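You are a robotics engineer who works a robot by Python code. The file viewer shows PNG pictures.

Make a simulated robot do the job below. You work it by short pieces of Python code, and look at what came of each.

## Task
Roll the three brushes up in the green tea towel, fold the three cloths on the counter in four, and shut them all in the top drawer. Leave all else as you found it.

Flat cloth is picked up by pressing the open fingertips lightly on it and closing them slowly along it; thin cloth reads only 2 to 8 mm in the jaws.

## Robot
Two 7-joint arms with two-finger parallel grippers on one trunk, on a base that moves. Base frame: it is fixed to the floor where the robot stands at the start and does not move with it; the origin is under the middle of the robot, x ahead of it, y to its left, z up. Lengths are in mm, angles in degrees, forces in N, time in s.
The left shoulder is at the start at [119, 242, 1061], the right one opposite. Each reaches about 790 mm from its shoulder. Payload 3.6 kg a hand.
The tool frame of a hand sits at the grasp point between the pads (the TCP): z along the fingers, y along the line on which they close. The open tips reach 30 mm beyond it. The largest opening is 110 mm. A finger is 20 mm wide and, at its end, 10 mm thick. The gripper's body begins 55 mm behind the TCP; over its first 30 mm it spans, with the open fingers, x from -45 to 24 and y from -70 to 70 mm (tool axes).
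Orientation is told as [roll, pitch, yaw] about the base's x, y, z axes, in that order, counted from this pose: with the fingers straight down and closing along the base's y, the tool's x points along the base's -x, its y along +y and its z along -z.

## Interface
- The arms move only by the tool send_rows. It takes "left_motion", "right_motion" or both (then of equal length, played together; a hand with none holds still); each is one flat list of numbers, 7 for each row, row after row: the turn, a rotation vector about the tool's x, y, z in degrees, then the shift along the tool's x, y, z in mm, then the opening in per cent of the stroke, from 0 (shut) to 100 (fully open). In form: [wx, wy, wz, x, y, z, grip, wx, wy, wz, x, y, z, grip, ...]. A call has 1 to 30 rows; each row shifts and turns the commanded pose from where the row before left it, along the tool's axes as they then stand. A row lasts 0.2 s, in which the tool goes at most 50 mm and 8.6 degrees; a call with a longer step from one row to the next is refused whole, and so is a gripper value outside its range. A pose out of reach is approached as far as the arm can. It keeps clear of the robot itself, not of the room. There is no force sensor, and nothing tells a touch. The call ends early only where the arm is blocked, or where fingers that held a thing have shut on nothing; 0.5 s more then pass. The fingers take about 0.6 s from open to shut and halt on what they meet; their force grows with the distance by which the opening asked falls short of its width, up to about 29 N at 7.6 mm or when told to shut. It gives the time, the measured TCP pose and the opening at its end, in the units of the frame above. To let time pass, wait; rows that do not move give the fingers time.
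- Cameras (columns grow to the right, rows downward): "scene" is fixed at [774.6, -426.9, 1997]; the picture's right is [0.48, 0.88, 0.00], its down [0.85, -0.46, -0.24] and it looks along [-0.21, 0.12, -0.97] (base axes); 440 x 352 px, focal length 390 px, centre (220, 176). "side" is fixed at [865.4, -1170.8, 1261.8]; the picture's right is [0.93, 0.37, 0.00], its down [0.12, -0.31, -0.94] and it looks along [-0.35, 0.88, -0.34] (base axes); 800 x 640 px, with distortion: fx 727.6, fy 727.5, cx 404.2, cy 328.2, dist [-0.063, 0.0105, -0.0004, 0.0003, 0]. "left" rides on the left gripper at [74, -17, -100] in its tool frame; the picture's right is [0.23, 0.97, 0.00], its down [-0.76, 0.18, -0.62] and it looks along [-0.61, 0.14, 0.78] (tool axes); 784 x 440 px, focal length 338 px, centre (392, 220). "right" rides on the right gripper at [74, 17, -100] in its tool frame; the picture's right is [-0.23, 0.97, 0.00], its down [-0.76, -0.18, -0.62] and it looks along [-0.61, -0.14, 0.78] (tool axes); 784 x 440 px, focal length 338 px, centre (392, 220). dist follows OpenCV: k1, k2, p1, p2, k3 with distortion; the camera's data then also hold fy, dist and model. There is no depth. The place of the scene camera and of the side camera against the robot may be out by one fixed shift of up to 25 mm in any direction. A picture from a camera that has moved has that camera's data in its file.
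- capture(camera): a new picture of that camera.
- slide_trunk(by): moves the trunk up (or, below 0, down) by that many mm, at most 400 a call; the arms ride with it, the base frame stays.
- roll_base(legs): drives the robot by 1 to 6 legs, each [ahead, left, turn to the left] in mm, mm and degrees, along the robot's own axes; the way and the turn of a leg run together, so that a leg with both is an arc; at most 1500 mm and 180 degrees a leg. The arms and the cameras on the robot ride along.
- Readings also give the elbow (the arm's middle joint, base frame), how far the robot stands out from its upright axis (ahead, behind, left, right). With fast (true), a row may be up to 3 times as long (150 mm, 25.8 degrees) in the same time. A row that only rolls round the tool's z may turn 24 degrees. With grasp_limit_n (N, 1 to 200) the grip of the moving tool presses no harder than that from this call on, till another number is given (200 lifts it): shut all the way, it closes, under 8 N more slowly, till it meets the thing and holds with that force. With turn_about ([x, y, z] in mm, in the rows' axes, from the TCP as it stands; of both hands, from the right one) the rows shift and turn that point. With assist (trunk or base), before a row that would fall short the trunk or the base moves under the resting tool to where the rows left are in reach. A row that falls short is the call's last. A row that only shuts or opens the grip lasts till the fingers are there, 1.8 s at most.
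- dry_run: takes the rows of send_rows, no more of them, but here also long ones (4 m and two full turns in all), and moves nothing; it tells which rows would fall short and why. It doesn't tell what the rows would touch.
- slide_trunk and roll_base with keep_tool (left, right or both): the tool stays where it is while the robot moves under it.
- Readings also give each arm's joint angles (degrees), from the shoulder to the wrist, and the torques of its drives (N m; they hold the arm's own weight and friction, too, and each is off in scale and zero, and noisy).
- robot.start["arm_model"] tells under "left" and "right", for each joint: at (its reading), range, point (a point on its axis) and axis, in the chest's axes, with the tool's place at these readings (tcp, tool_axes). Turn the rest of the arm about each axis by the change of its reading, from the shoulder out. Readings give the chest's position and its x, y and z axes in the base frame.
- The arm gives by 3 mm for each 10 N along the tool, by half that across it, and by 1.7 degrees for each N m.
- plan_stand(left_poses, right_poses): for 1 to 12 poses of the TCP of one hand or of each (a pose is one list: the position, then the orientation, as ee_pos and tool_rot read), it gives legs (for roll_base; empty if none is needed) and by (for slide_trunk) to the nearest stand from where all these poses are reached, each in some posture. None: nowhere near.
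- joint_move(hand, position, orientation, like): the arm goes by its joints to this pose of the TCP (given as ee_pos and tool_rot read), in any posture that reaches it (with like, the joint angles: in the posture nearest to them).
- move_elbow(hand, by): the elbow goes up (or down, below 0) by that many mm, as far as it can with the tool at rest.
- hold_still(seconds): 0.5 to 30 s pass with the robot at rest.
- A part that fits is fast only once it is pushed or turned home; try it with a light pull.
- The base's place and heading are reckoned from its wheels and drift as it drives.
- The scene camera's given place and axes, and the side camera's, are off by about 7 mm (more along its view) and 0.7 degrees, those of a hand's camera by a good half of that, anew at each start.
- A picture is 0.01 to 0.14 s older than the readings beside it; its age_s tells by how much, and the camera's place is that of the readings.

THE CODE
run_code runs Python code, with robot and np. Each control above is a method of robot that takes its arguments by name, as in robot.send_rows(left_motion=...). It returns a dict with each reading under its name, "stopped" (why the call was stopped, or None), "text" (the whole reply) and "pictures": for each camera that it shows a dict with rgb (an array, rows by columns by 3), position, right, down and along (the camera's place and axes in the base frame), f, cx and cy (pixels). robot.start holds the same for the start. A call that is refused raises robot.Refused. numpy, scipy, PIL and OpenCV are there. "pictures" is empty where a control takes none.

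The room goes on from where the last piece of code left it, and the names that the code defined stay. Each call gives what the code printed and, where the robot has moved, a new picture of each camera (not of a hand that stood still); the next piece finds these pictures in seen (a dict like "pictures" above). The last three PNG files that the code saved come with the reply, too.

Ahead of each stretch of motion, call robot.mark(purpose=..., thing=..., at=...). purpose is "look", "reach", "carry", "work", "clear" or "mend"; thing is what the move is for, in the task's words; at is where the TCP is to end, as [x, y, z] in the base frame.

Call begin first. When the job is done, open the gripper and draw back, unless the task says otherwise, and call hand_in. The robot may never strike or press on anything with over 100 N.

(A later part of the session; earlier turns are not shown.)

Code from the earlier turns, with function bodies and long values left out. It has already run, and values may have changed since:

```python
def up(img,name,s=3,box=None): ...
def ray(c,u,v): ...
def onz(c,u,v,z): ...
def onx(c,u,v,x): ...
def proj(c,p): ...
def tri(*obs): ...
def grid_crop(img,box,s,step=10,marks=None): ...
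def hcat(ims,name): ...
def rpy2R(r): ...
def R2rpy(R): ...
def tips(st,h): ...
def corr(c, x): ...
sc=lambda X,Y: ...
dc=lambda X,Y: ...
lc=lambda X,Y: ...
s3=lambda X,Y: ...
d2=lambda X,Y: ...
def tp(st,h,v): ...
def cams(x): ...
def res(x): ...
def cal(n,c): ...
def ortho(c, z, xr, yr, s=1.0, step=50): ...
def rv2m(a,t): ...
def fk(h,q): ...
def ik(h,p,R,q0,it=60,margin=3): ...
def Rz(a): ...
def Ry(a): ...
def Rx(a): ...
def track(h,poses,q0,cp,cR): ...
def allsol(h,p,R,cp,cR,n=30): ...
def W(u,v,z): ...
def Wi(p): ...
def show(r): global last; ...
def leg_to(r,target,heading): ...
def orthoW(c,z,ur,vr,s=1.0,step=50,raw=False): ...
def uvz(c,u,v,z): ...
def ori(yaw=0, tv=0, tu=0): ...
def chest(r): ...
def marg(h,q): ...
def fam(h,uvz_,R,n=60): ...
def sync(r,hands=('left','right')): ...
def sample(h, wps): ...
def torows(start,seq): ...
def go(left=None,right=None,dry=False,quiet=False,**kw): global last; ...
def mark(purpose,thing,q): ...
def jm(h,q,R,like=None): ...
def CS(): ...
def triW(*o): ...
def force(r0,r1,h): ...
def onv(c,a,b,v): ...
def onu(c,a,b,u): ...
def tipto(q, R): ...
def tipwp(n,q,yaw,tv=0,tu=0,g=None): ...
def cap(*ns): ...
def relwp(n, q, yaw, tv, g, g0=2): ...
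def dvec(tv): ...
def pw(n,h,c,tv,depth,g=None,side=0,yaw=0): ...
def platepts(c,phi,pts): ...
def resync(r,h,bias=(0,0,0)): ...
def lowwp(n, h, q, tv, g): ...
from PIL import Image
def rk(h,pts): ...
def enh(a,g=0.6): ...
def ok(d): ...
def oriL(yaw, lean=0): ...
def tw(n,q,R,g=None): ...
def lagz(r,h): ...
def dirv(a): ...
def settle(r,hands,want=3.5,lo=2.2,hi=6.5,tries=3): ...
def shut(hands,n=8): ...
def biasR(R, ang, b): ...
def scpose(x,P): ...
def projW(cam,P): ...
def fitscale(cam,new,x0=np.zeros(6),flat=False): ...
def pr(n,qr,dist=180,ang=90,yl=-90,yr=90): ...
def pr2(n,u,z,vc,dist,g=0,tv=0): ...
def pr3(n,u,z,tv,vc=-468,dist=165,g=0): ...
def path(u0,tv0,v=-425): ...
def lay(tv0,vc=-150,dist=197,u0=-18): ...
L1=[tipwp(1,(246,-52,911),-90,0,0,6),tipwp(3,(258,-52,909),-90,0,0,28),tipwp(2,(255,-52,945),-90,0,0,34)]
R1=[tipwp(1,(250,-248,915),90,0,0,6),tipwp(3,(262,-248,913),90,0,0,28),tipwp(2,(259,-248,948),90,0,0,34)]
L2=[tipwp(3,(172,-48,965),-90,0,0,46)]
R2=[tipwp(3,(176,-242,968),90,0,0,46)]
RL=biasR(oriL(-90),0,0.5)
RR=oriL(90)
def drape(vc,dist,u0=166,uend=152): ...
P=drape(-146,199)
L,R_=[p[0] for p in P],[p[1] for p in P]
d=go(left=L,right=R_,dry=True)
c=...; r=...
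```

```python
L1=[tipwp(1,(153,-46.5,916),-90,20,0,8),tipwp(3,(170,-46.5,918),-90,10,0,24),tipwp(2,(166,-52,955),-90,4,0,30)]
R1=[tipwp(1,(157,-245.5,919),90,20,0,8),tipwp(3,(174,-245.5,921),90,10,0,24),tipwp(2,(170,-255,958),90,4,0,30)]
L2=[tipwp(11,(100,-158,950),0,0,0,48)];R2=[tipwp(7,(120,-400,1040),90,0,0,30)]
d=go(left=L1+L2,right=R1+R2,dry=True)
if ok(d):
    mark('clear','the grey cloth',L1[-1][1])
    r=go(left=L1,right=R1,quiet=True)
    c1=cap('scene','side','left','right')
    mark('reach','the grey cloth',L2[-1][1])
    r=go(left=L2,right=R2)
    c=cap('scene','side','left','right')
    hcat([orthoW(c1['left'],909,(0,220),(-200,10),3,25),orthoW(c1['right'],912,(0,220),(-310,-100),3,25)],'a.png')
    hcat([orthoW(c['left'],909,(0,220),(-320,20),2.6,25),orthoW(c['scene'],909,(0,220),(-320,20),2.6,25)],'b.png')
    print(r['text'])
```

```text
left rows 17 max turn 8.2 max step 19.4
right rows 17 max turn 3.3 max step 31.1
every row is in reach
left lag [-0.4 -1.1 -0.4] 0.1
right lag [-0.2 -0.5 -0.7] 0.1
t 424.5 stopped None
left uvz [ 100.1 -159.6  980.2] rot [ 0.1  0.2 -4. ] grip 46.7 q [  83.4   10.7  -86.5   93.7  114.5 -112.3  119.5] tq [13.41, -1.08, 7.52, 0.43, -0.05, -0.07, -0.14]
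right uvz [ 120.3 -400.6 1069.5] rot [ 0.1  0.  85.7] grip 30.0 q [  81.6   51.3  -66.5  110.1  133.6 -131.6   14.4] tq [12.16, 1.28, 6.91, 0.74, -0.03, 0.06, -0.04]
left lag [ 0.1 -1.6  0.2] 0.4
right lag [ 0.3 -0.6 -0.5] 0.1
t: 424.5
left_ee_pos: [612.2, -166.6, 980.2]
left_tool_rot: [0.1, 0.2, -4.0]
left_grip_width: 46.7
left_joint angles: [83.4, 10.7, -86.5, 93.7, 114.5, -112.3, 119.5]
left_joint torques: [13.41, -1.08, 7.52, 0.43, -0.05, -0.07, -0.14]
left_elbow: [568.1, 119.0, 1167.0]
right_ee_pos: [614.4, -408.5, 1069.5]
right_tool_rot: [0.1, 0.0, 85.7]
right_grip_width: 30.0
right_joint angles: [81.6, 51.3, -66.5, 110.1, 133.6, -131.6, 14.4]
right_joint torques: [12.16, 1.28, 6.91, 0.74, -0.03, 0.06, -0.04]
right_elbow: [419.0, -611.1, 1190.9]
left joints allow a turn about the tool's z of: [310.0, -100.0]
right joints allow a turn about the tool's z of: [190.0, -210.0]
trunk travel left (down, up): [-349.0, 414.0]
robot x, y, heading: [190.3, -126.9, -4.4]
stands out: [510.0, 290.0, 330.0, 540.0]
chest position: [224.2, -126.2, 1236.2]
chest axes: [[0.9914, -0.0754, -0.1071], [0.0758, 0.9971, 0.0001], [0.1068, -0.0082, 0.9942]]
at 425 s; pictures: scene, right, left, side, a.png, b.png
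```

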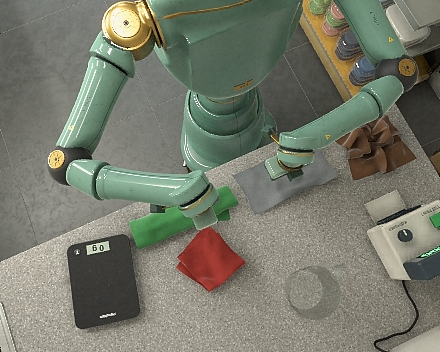

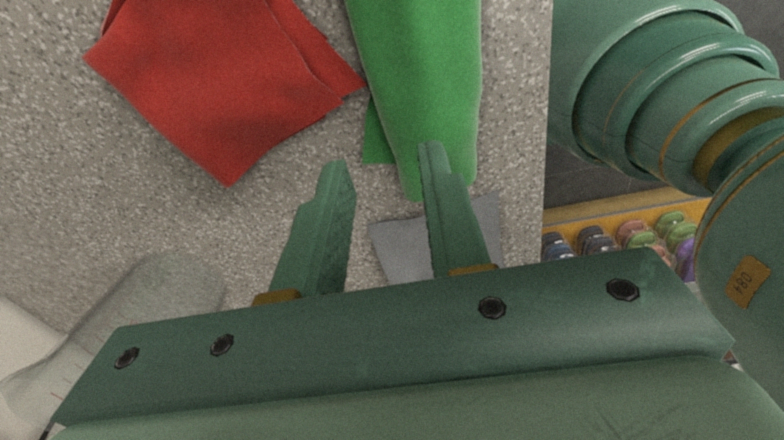

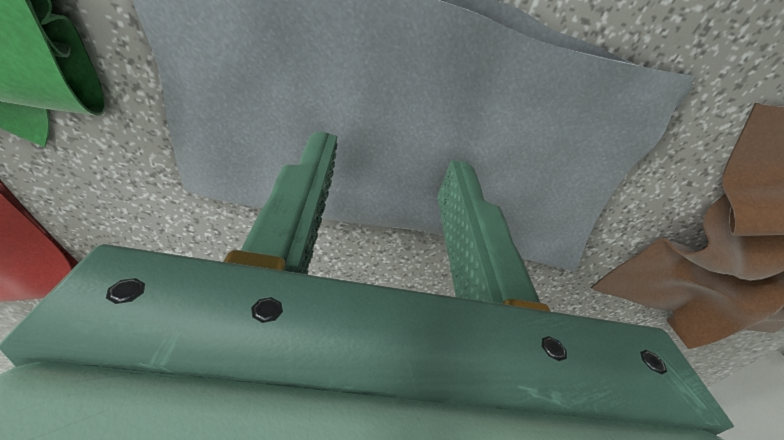

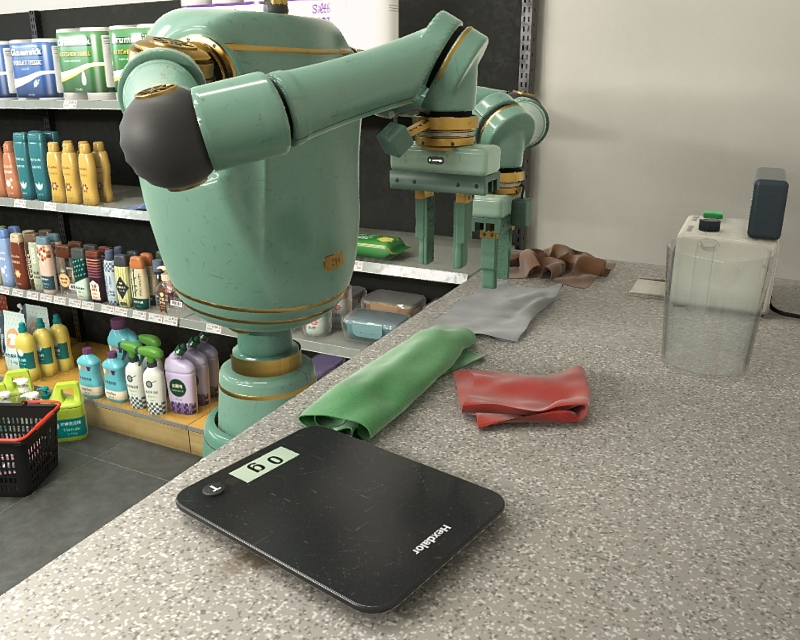

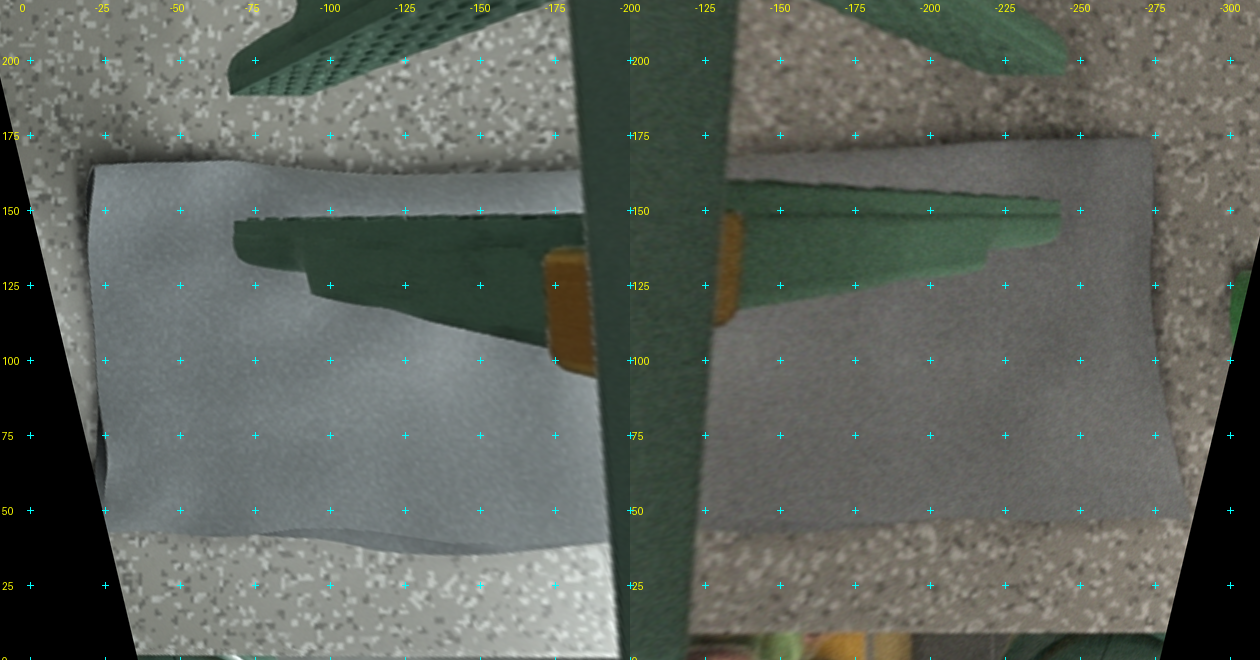

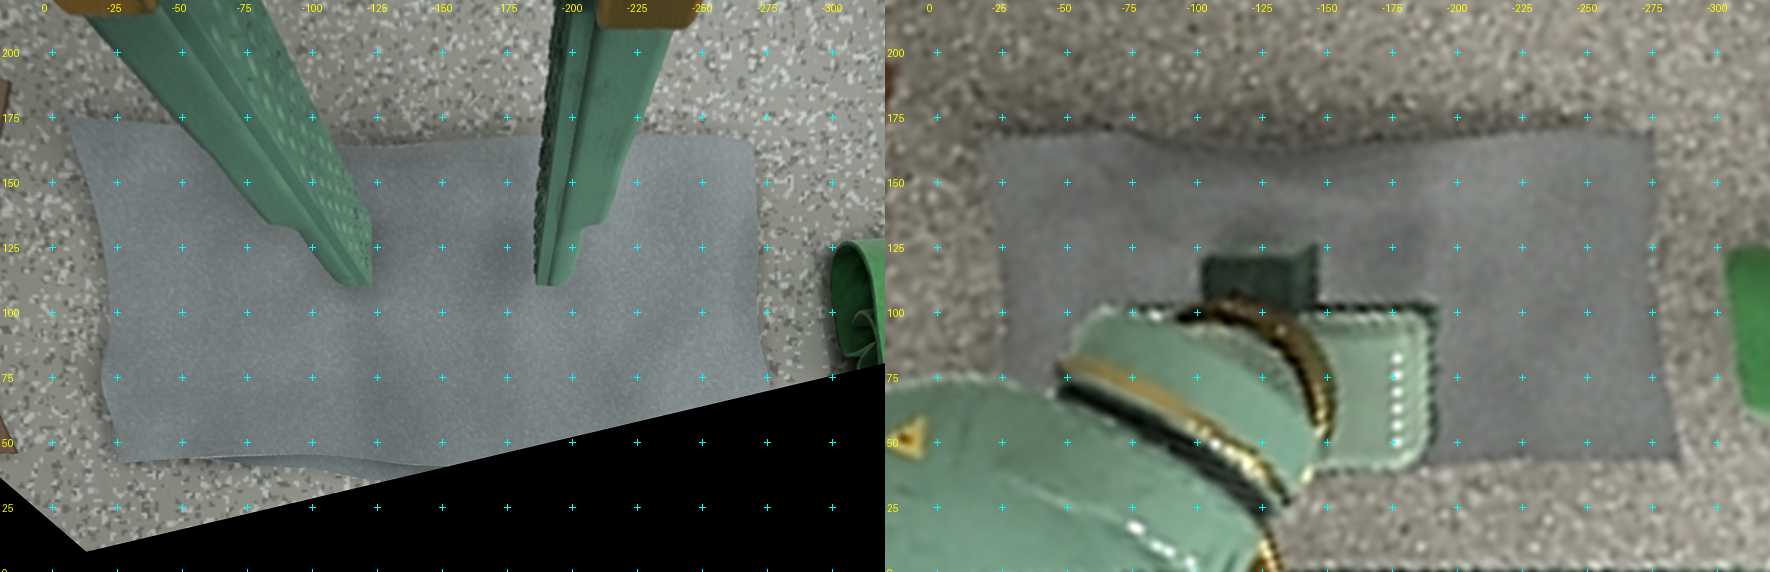

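```python
RL=biasR(oriL(-2),-90,0.4)
L=[tw(3,(98,-158,902.5),RL,50)]
mark('reach','the grey cloth',L[-1][1])
r=go(left=L);r=settle(r,['left'],want=4.5,lo=3.2,hi=8)
c1=cap('left','side','scene')
r=go(left=[(9,None,None,0)])
c=cap('left','side','scene')
hcat([orthoW(c1['left'],909,(0,220),(-320,20),2.6,25),orthoW(c['left'],909,(0,220),(-320,20),2.6,25)],'a.png')
```

```text
t 425.5 stopped None
left uvz [  98.  -160.2  937.1] rot [ 0.4  0.  -6.1] grip 49.4 q [  78.1   10.1  -87.8   91.5  107.3 -109.1  114.5] tq [9.33, -0.3, 3.27, 0.64, 0.36, 0.14, -0.15]
right uvz [ 119.4 -400.6 1070. ] rot [ 0.1  0.  85.7] grip 30.0 q [  81.5   51.3  -66.5  110.1  133.5 -131.6   14.4] tq [12.05, 1.46, 6.78, 0.66, -0.08, 0.08, -0.03]
left lag [ 0.  -2.   4.6] 0.2
t 432.4 stopped None
left uvz [  97.5 -160.5  937.1] rot [ 0.2  0.  -6.4] grip 7.0 q [  78.1   10.2  -87.8   91.8  107.2 -109.   114.2] tq [9.65, -0.45, 3.58, 0.45, -0.05, 0.1, -0.13]
right uvz [ 119.5 -400.6 1069.9] rot [ 0.1  0.  85.7] grip 30.0 q [  81.5   51.3  -66.5  110.1  133.6 -131.6   14.4] tq [12.51, 1.58, 6.8, 0.75, 0.05, 0.01, 0.02]
left lag [-0.5 -2.3  4.6] 0.2
at 432 s; pictures: scene, left, side, a.png
```

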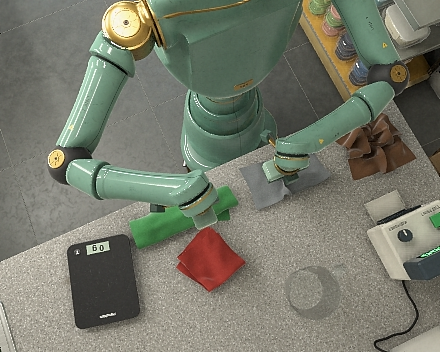

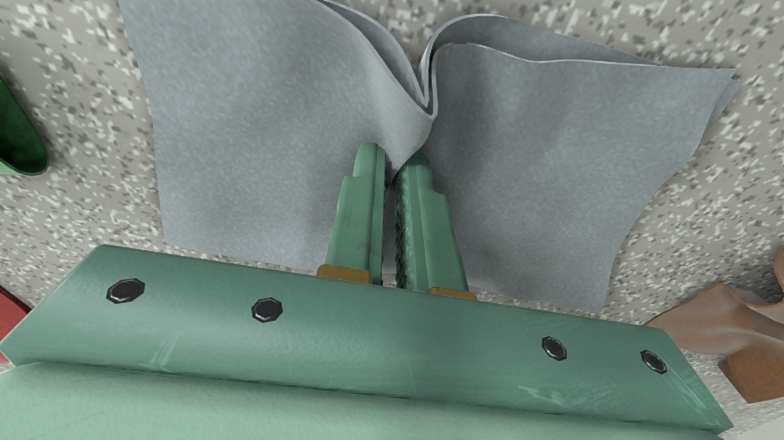

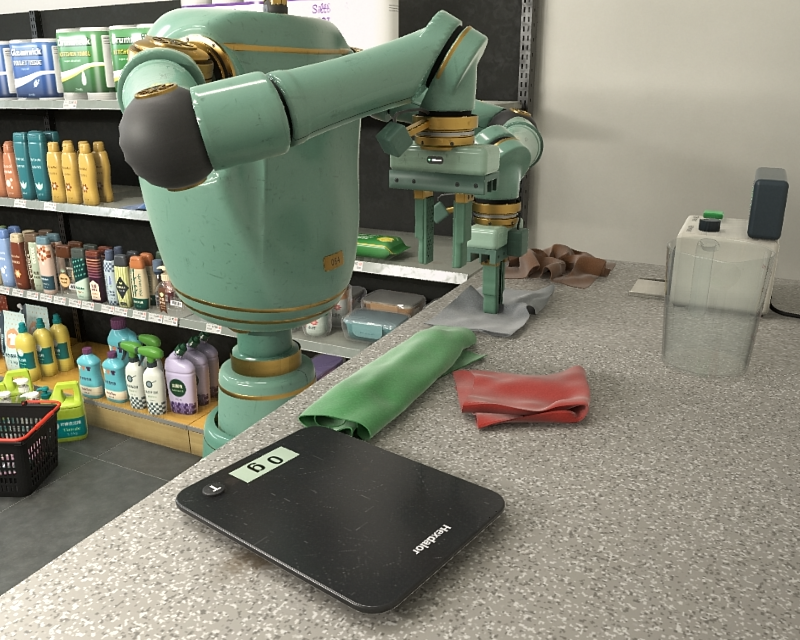

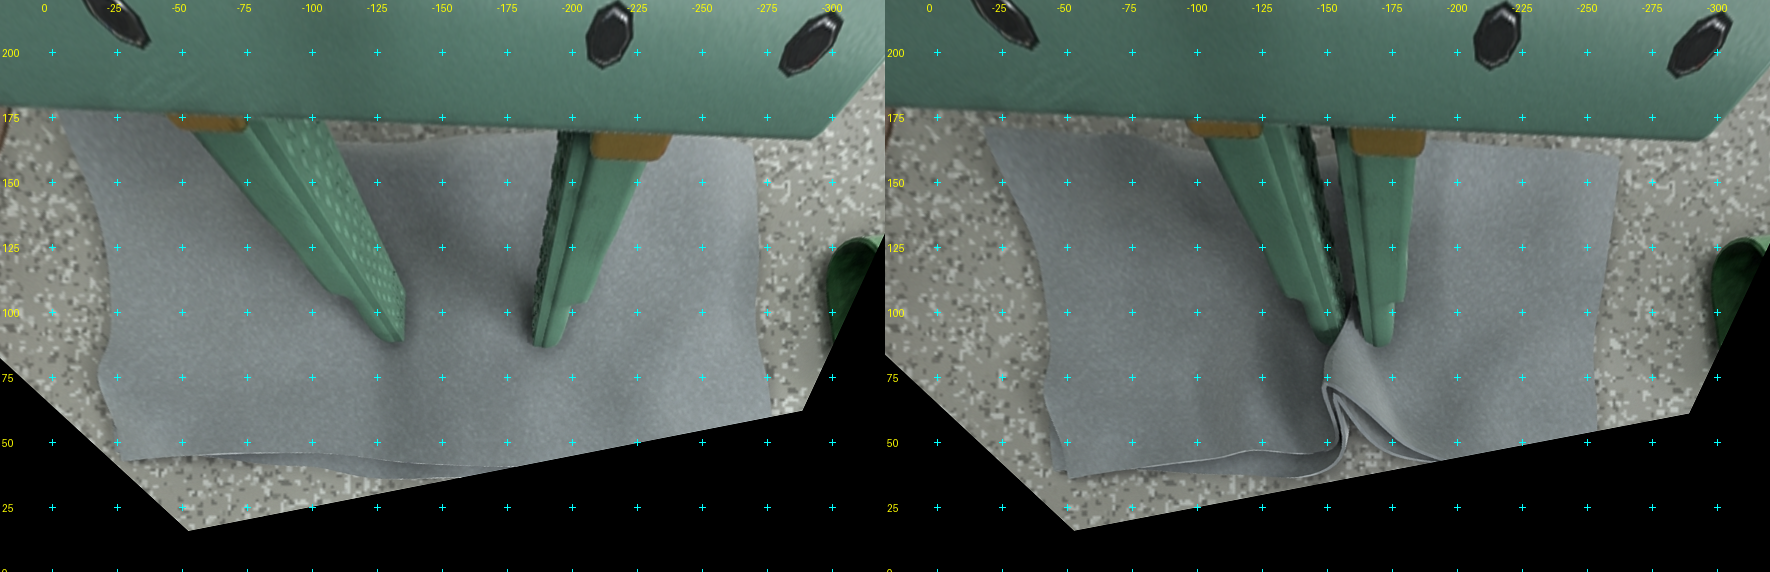

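```python
def fold2(u,v,vend,yaw0=0):
    return [tipwp(5,(u-3,v,1020),yaw0-8,0,0,0),tipwp(9,(20,(v+vend)/2,1058),-78,6,0,0),tipwp(3,(-34,vend,1030),-90,12,0,0),tipwp(2,(-32,vend,985),-90,12,0,0),tipwp(3,(30,vend,972),-90,16,0,0),tipwp(3,(88,vend,940),-90,22,0,0),tipwp(3,(150,vend,921),-90,25,0,0)]
L=fold2(98,-158,-210)
d=go(left=L,dry=True)
if ok(d):
    mark('work','fold the grey cloth',L[-1][1])
    r=go(left=L)
    c=cap('scene','side','left','right')
    hcat([orthoW(c['left'],914,(-10,200),(-320,-110),3.4,25),orthoW(c['scene'],914,(-10,200),(-320,-110),3.4,25)],'a.png')
```

```text
left rows 28 max turn 7.8 max step 30.1
left hand would fall short: row 28 (row 28: joint 2 at its end (1 is at the shoulder); short by 4.0 mm and 0.0 degrees; the last pose is in reach with the trunk moved by -150.0 mm; with assist the robot looks for a place from which the rows are in reach)
at 432 s; pictures: scene, side
```

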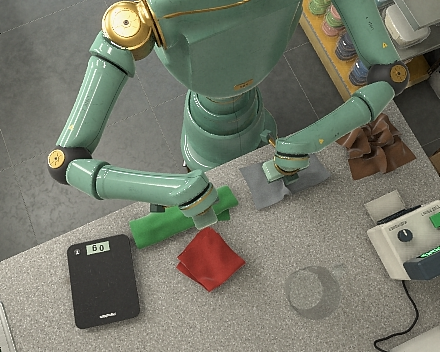

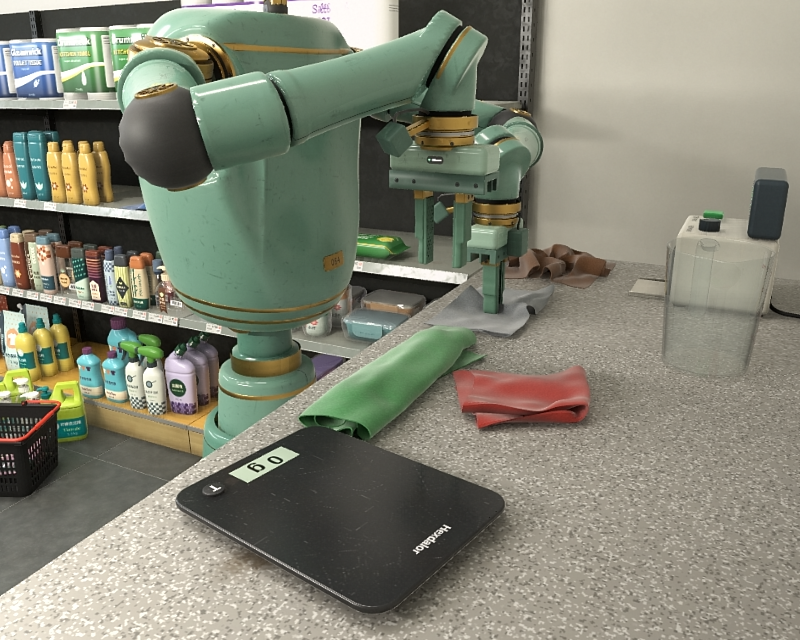

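```python
def fold2(u,v,vend,yaw0=0,tve=16):
    return [tipwp(5,(u-3,v,1020),yaw0-8,0,0,0),tipwp(9,(20,(v+vend)/2,1058),-78,6,0,0),tipwp(3,(-34,vend,1030),-90,12,0,0),tipwp(2,(-32,vend,985),-90,12,0,0),tipwp(3,(30,vend,972),-90,15,0,0),tipwp(3,(88,vend,940),-90,tve,0,0),tipwp(3,(146,vend,920),-90,tve,0,0)]
L=fold2(98,-158,-208)
d=go(left=L,dry=True)
if ok(d):
    mark('work','fold the grey cloth',L[-1][1])
    r=go(left=L)
    c=cap('scene','side','left','right')
    hcat([orthoW(c['left'],914,(-10,200),(-320,-110),3.4,25),orthoW(c['scene'],914,(-10,200),(-320,-110),3.4,25)],'a.png')
```

```text
left rows 28 max turn 7.8 max step 30.1
every row is in reach
t 438.5 stopped None
left uvz [ 153.9 -209.2  948.8] rot [-15.8   0.  -94.2] grip 3.0 q [  71.1  -12.2  -60.9   47.7  111.2 -134.    13.3] tq [14.31, -2.97, 3.88, 3.61, 0.07, 0.07, -0.14]
right uvz [ 120.3 -400.6 1069.5] rot [ 0.1  0.  85.7] grip 30.0 q [  81.5   51.3  -66.5  110.1  133.5 -131.6   14.4] tq [12.14, 1.9, 6.65, 0.46, 0.03, 0.02, -0.02]
left lag [-0.3 -1.2 -0. ] 0.2
at 438 s; pictures: scene, left, side, a.png
```

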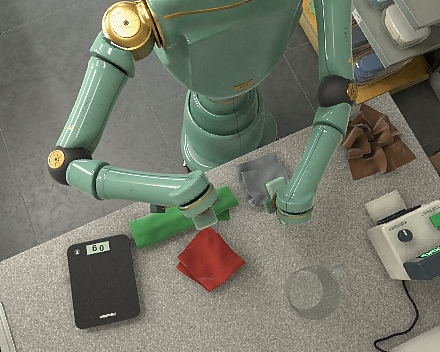

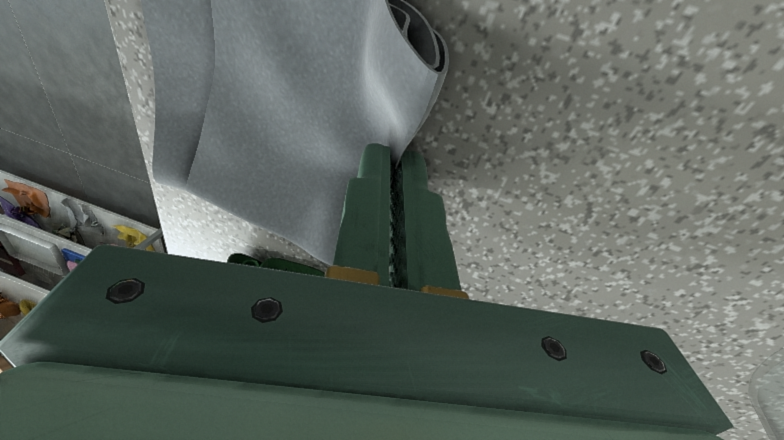

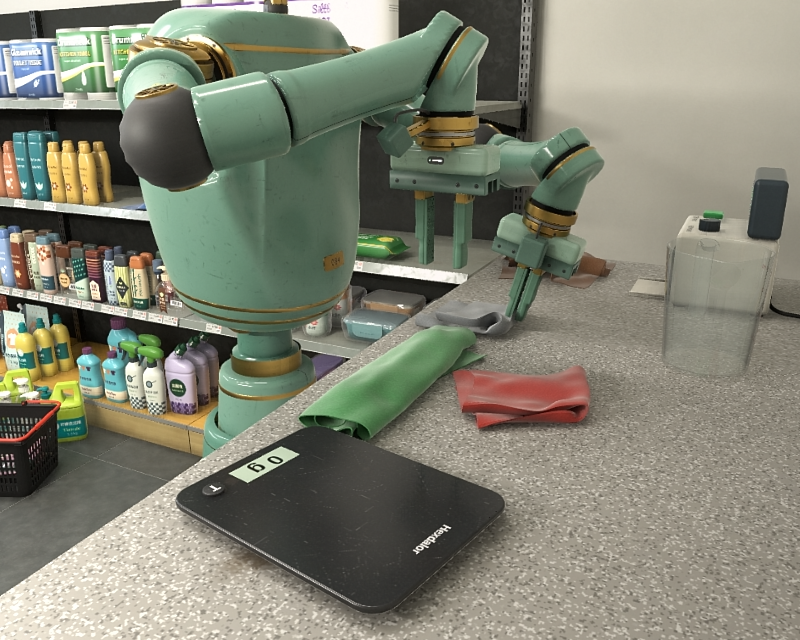

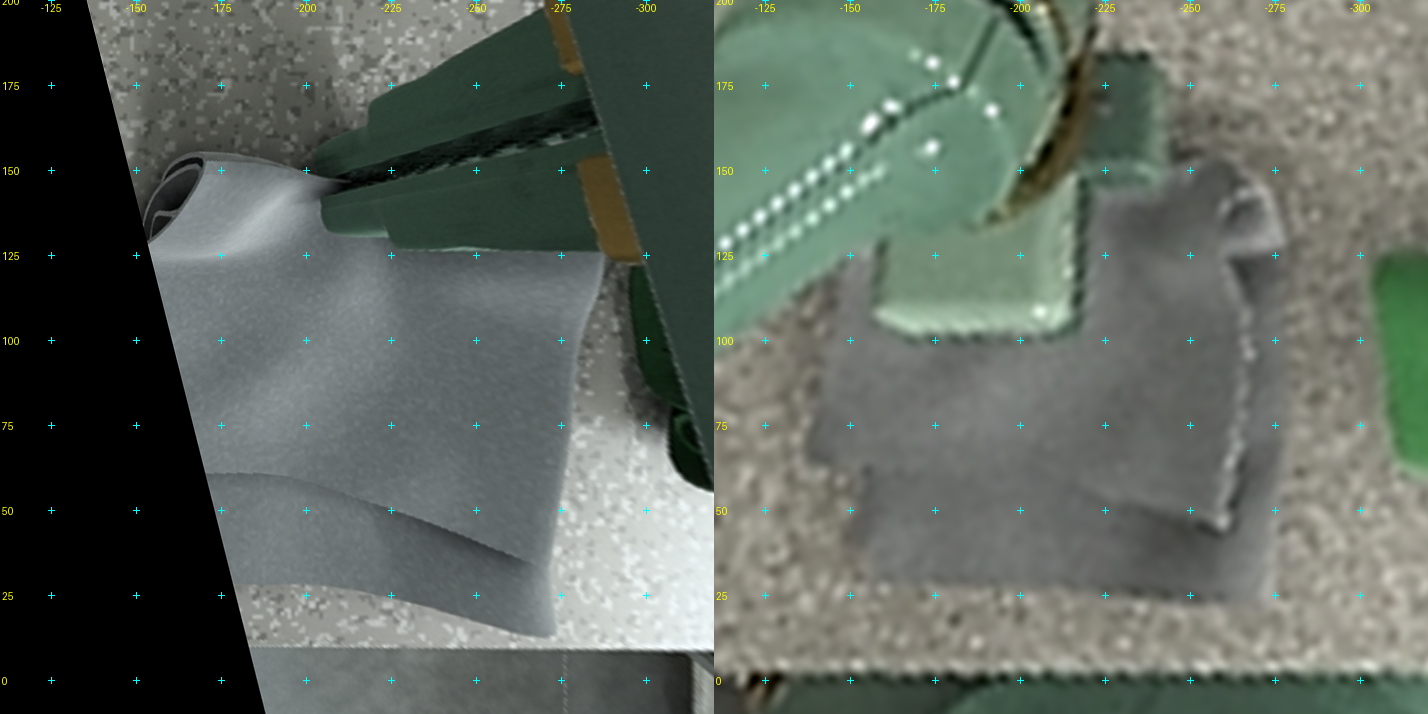

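```python
L=[tipwp(3,(118,-208,968),-90,12,0,0),tipwp(3,(75,-208,1008),-90,6,0,0),tipwp(3,(38,-208,1018),-90,4,0,0)]
d=go(left=L,dry=True)
if ok(d):
    mark('work','fold the grey cloth',L[-1][1])
    r=go(left=L)
    c=cap('scene','side','left','right')
    hcat([grid_crop(enh(c['side']['rgb'],.8),(390,220,510,350),6,10),grid_crop(enh(c['right']['rgb'],.8),(340,150,580,300),4,20)],'a.png')
```

```text
left rows 9 max turn 2.0 max step 22.0
every row is in reach
t 440.6 stopped None
left uvz [  39.  -209.6 1047. ] rot [ -4.2   0.  -94. ] grip 3.0 q [  81.2    0.8  -74.4   96.7  131.2 -135.2   54. ] tq [13.19, -1.4, 6.76, 0.6, 0.15, 0.02, -0.25]
right uvz [ 120.3 -400.6 1069.5] rot [ 0.1  0.  85.7] grip 30.0 q [  81.5   51.3  -66.5  110.1  133.6 -131.6   14.4] tq [12.72, 1.54, 6.53, 0.89, 0.03, -0.01, 0.03]
left lag [-1.  -1.6 -0.9] 0.3
at 441 s; pictures: scene, left, side, a.png
```

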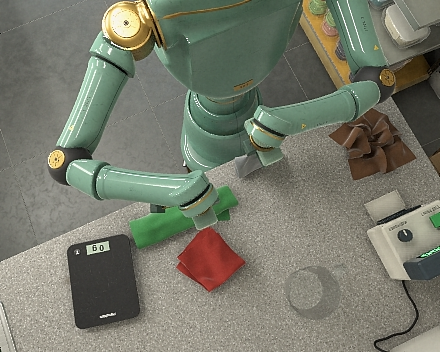

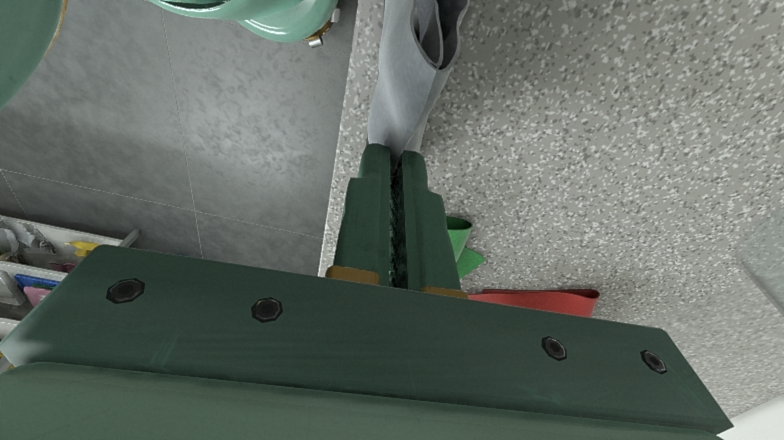

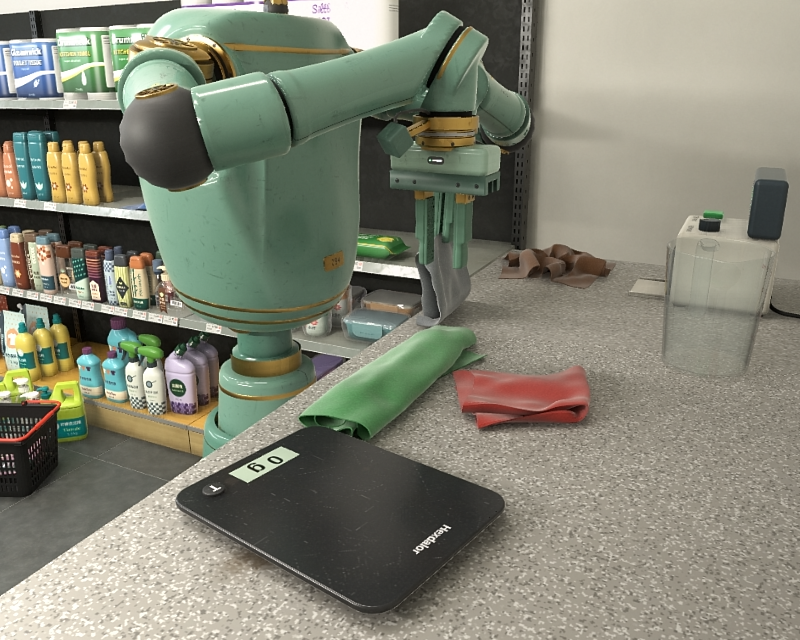

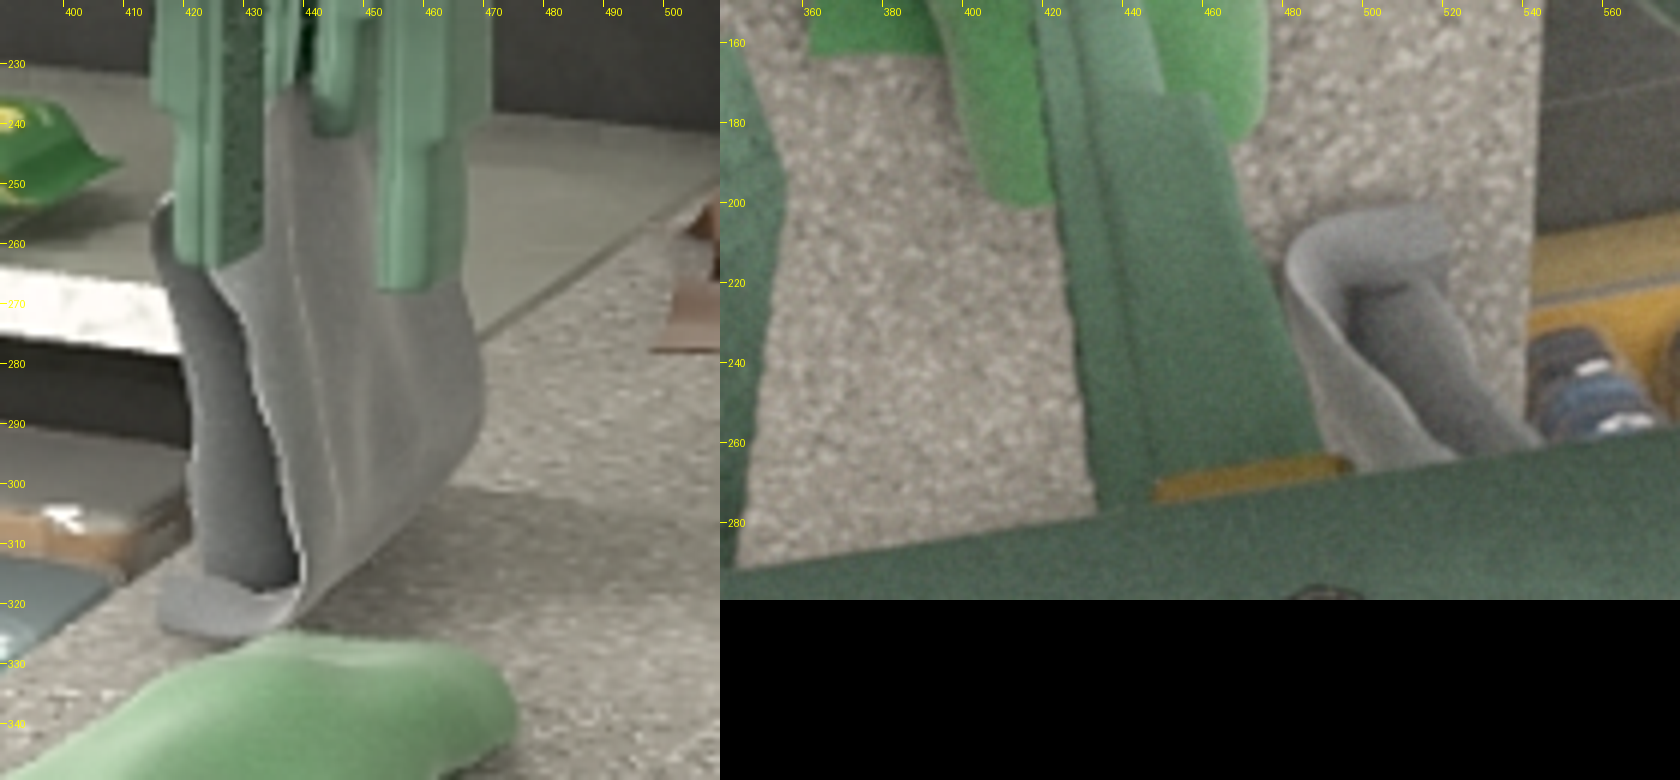

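```python
C=cap('scene','side','left','right')
Image.fromarray(C['left']['rgb']).save('a.png')
hcat([grid_crop(C['side']['rgb'],(150,150,550,450),2.5,50)],'b.png')
hcat([Image.fromarray(C['right']['rgb']),orthoW(C['scene'],905,(-100,400),(-650,300),0.9)],'c.png')
```

```text
at 441 s; pictures: a.png, b.png, c.png
```

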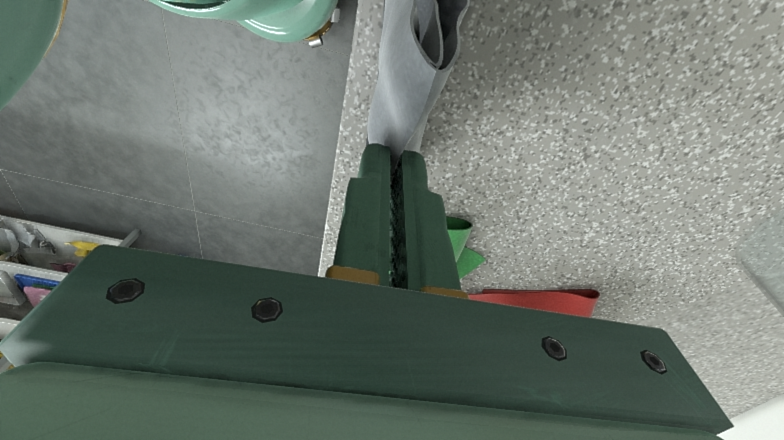

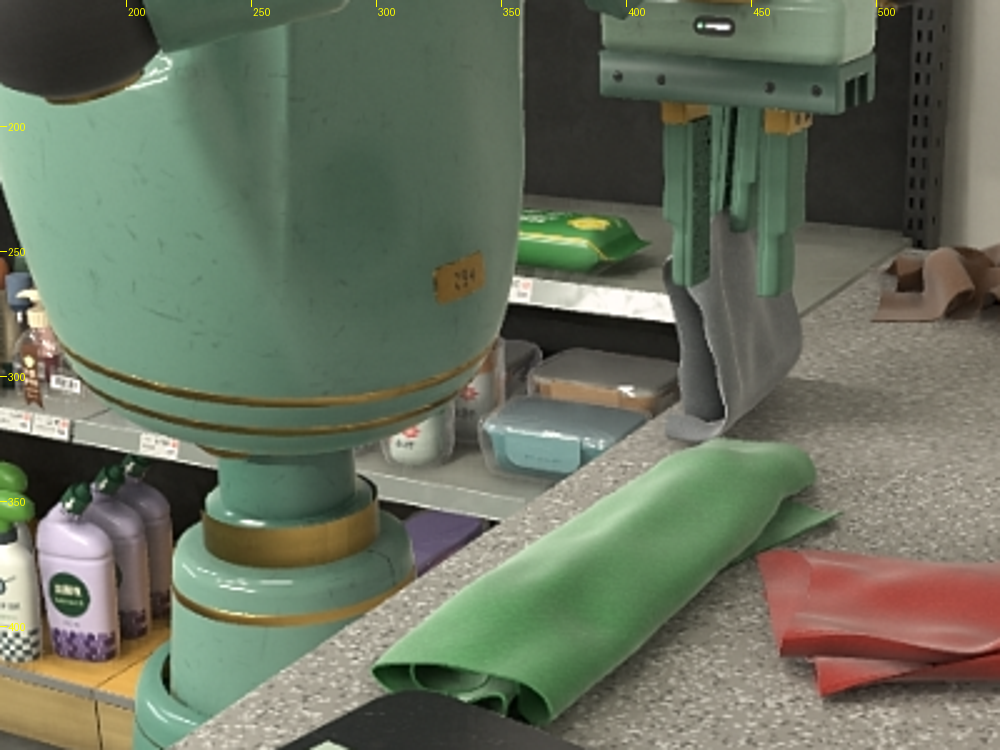

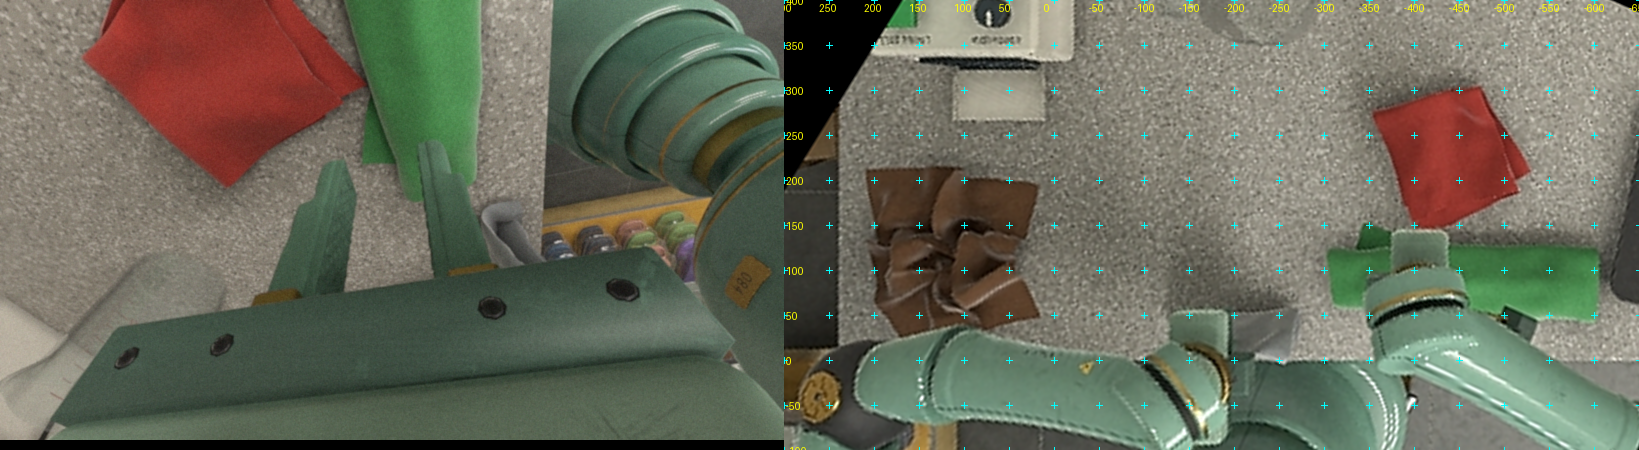

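```python
a=grid_crop(enh(C['side']['rgb'],0.8),(395,220,485,340),8,10)
b=grid_crop(enh(C['right']['rgb'],0.8),(460,180,560,280),8,10)
hcat([a,b],'a.png')
```

```text
at 441 s; pictures: a.png
```

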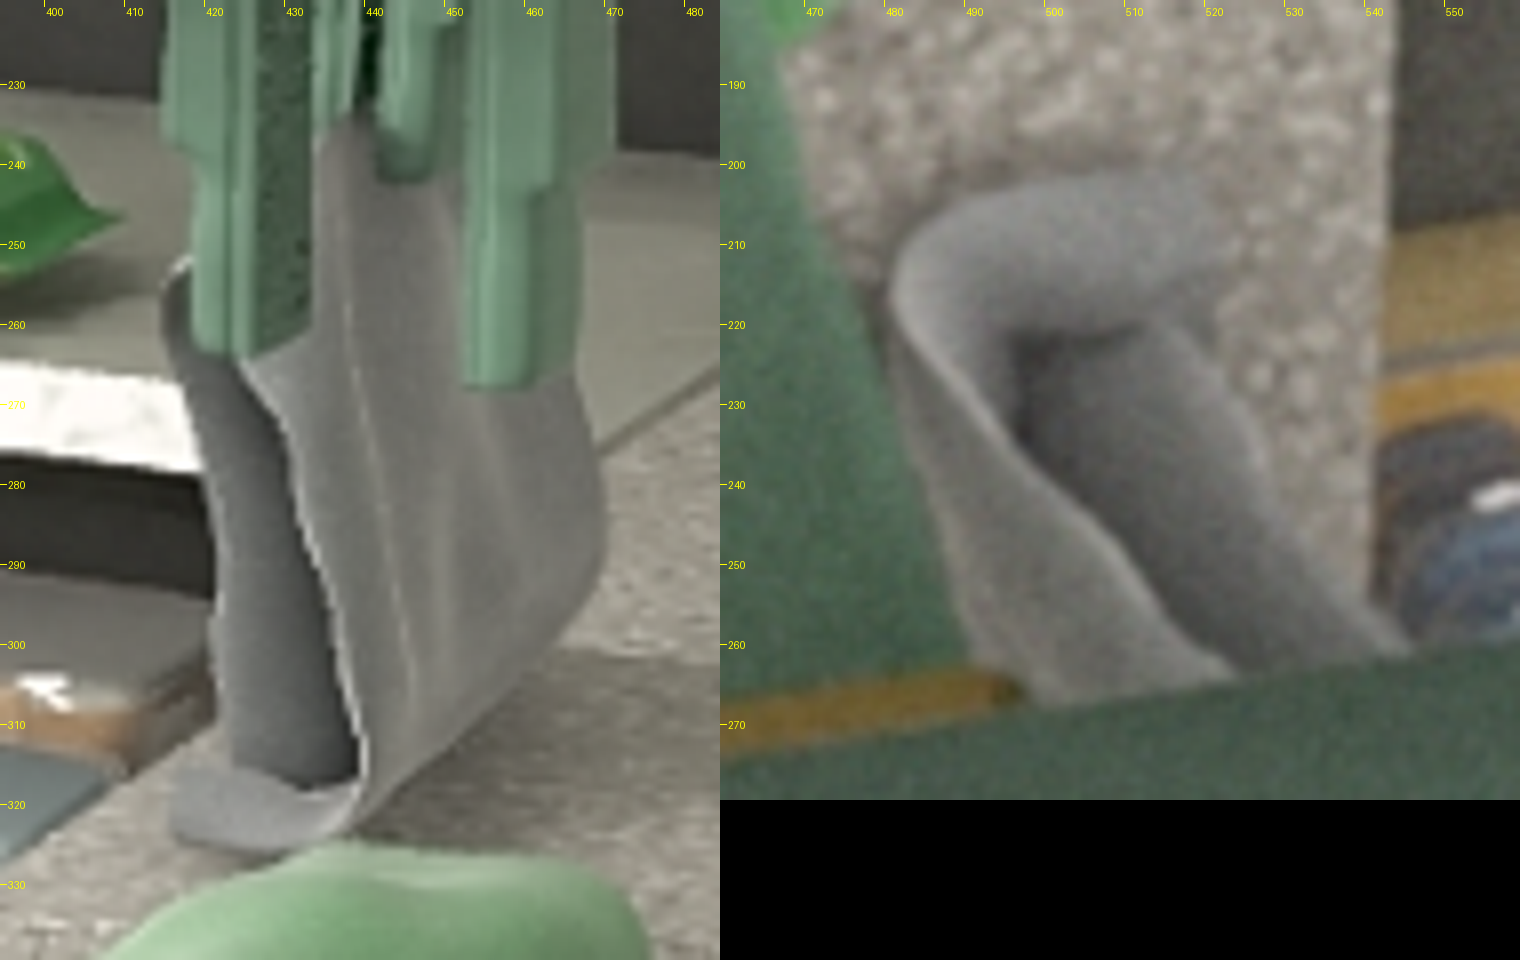

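```python
mark('work','grey cloth',(122,-208,952))
w=[tipwp(2,(25,-208,1016),-90,4,0,0),tipwp(2,(34,-208,1004),-90,5,0,0),tipwp(3,(80,-208,964),-90,10,0,0),tipwp(3,(122,-208,923),-90,14,0,0)]
d=go(left=w,dry=True)
if ok(d):
    r=go(left=w)
    C=cap('scene','side','left','right')
    a=grid_crop(enh(C['side']['rgb'],0.8),(395,240,535,350),6,10)
    hcat([a,orthoW(C['left'],910,(-20,220),(-330,-90),3,20)],'a.png')
```

```text
left rows 10 max turn 1.7 max step 23.4
every row is in reach
t 443.4 stopped None
left uvz [ 128.3 -209.2  951.4] rot [-14.    0.  -94.3] grip 3.0 q [  67.9   -8.   -62.5   61.2  114.3 -137.3   23.4] tq [13.93, -3.22, 4.62, 3.28, 0.1, 0.16, -0.13]
right uvz [ 120.3 -400.7 1069.6] rot [ 0.1  0.  85.7] grip 30.0 q [  81.4   51.3  -66.5  110.1  133.5 -131.6   14.4] tq [12.09, 1.81, 6.66, 0.4, 0.02, 0.05, -0.04]
left lag [-1.  -1.2 -0.7] 0.0
at 443 s; pictures: scene, left, side, a.png
```

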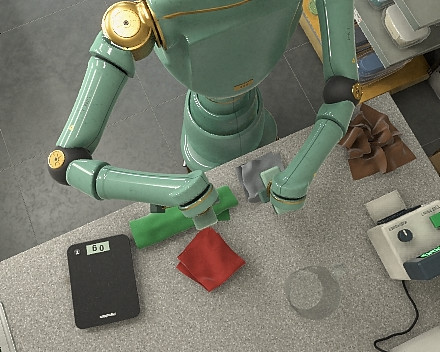

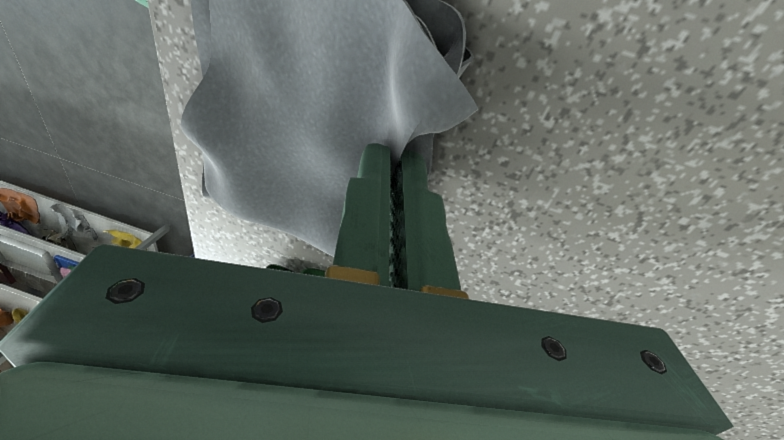

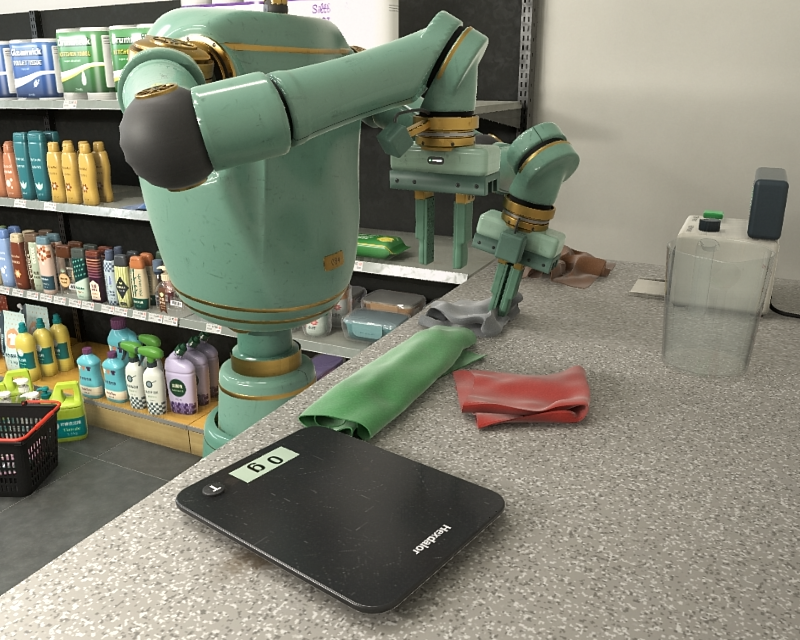

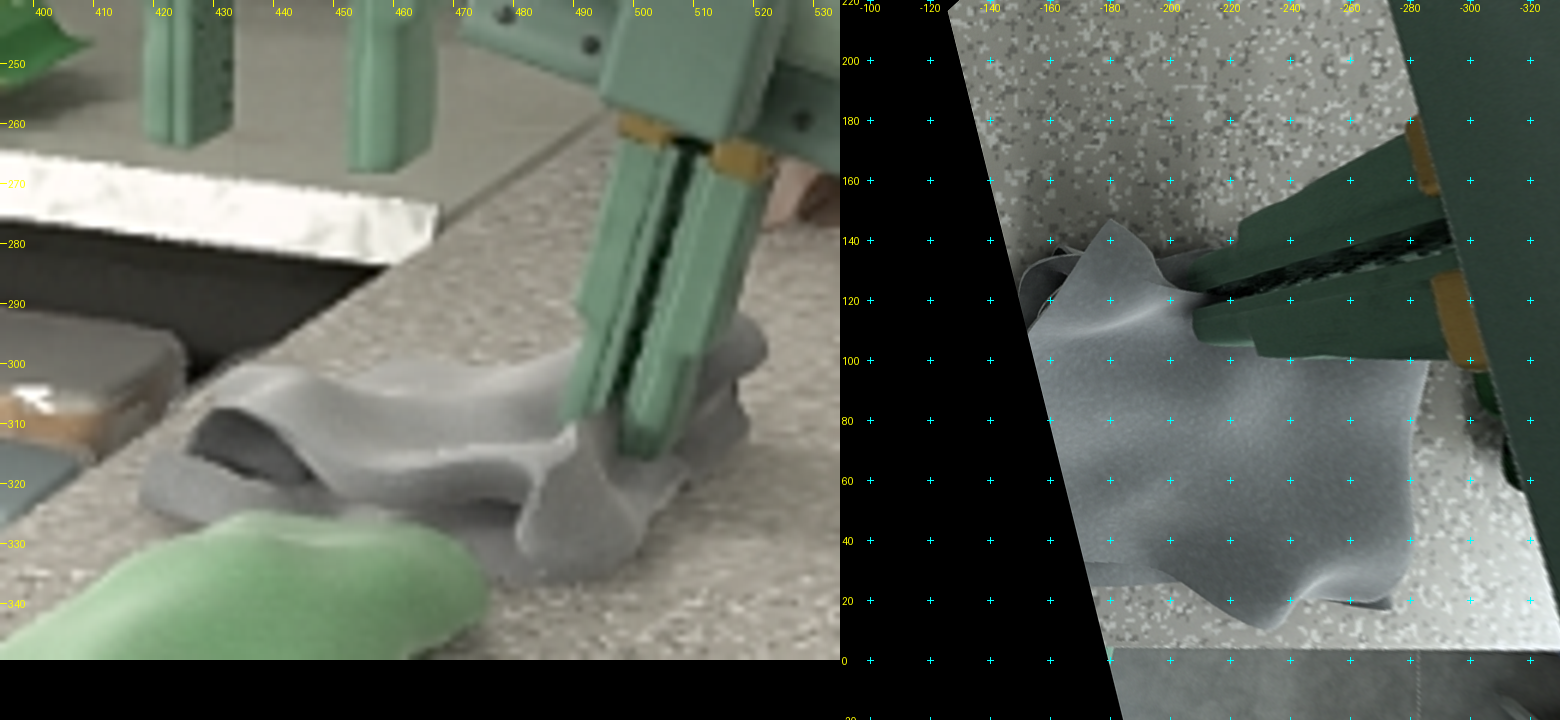

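```python
mark('clear','grey cloth',(150,-190,1050))
w=[tipwp(1,(128,-208,921),-90,14,0,0),tipwp(3,(144,-208,921),-90,14,0,26),tipwp(2,(150,-208,955),-90,10,0,28),tipwp(3,(150,-185,1020),-90,3,0,36)]
d=go(left=w,dry=True)
if ok(d):
    r=go(left=w)
    C=cap('scene','side','left','right')
    a=grid_crop(enh(C['side']['rgb'],0.8),(395,240,535,350),6,10)
    hcat([a,orthoW(C['left'],910,(-20,220),(-330,-90),3,20)],'a.png')
    print({k:v for k,v in r.items() if k not in('pictures','text')})
```

```text
left rows 9 max turn 2.3 max step 27.6
every row is in reach
t 445.6 stopped None
left uvz [ 151.2 -186.5 1050.1] rot [ -2.7   0.1 -94.2] grip 35.9 q [  81.4   -0.6  -67.1   74.7  124.5 -139.    33.1] tq [15.1, -0.85, 5.94, 1.47, -0.08, 0.05, -0.05]
right uvz [ 120.4 -400.6 1069.4] rot [ 0.2  0.  85.7] grip 30.0 q [  81.8   51.3  -66.6  110.2  133.8 -131.7   14.6] tq [12.57, 1.82, 6.53, 0.51, -0.01, 0.02, 0.0]
left lag [-0.3 -1.5  0.1] 0.3
{'stopped': None, 't': 445.6, 'left_ee_pos': [661.2, -197.3, 1050.1], 'left_tool_rot': [-2.7, 0.1, -94.2], 'left_grip_width': 35.9, 'left_joint angles': [81.4, -0.6, -67.1, 74.7, 124.5, -139.0, 33.1], 'left_joint torques': [15.1, -0.85, 5.94, 1.47, -0.08, 0.05, -0.05], 'left_elbow': [563.1, 60.0, 1164.9], 'right_ee_pos': [614.5, -408.5, 1069.4], 'right_tool_rot': [0.2, 0.0, 85.7], 'right_grip_width': 30.0, 'right_joint angles': [81.8, 51.3, -66.6, 110.2, 133.8, -131.7, 14.6], 'right_joint torques': [12.57, 1.82, 6.53, 0.51, -0.01, 0.02, 0.0], 'right_elbow': [419.0, -611.1, 1190.9], "left joints allow a turn about the tool's z of": [220.0, -180.0], 'trunk travel left (down, up)': [-349.0, 414.0], 'robot x, y, heading': [190.3, -126.9, -4.4], 'stands out': [550.0, 290.0, 300.0, 540.0], 'chest position': [224.5, -126.5, 1235.1], 'chest axes':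 [[0.9913, -0.0754, -0.1081], [0.0758, 0.9971, 0.0002], [0.1078, -0.0084, 0.9941]]}
at 446 s; pictures: scene, left, side, a.png
```

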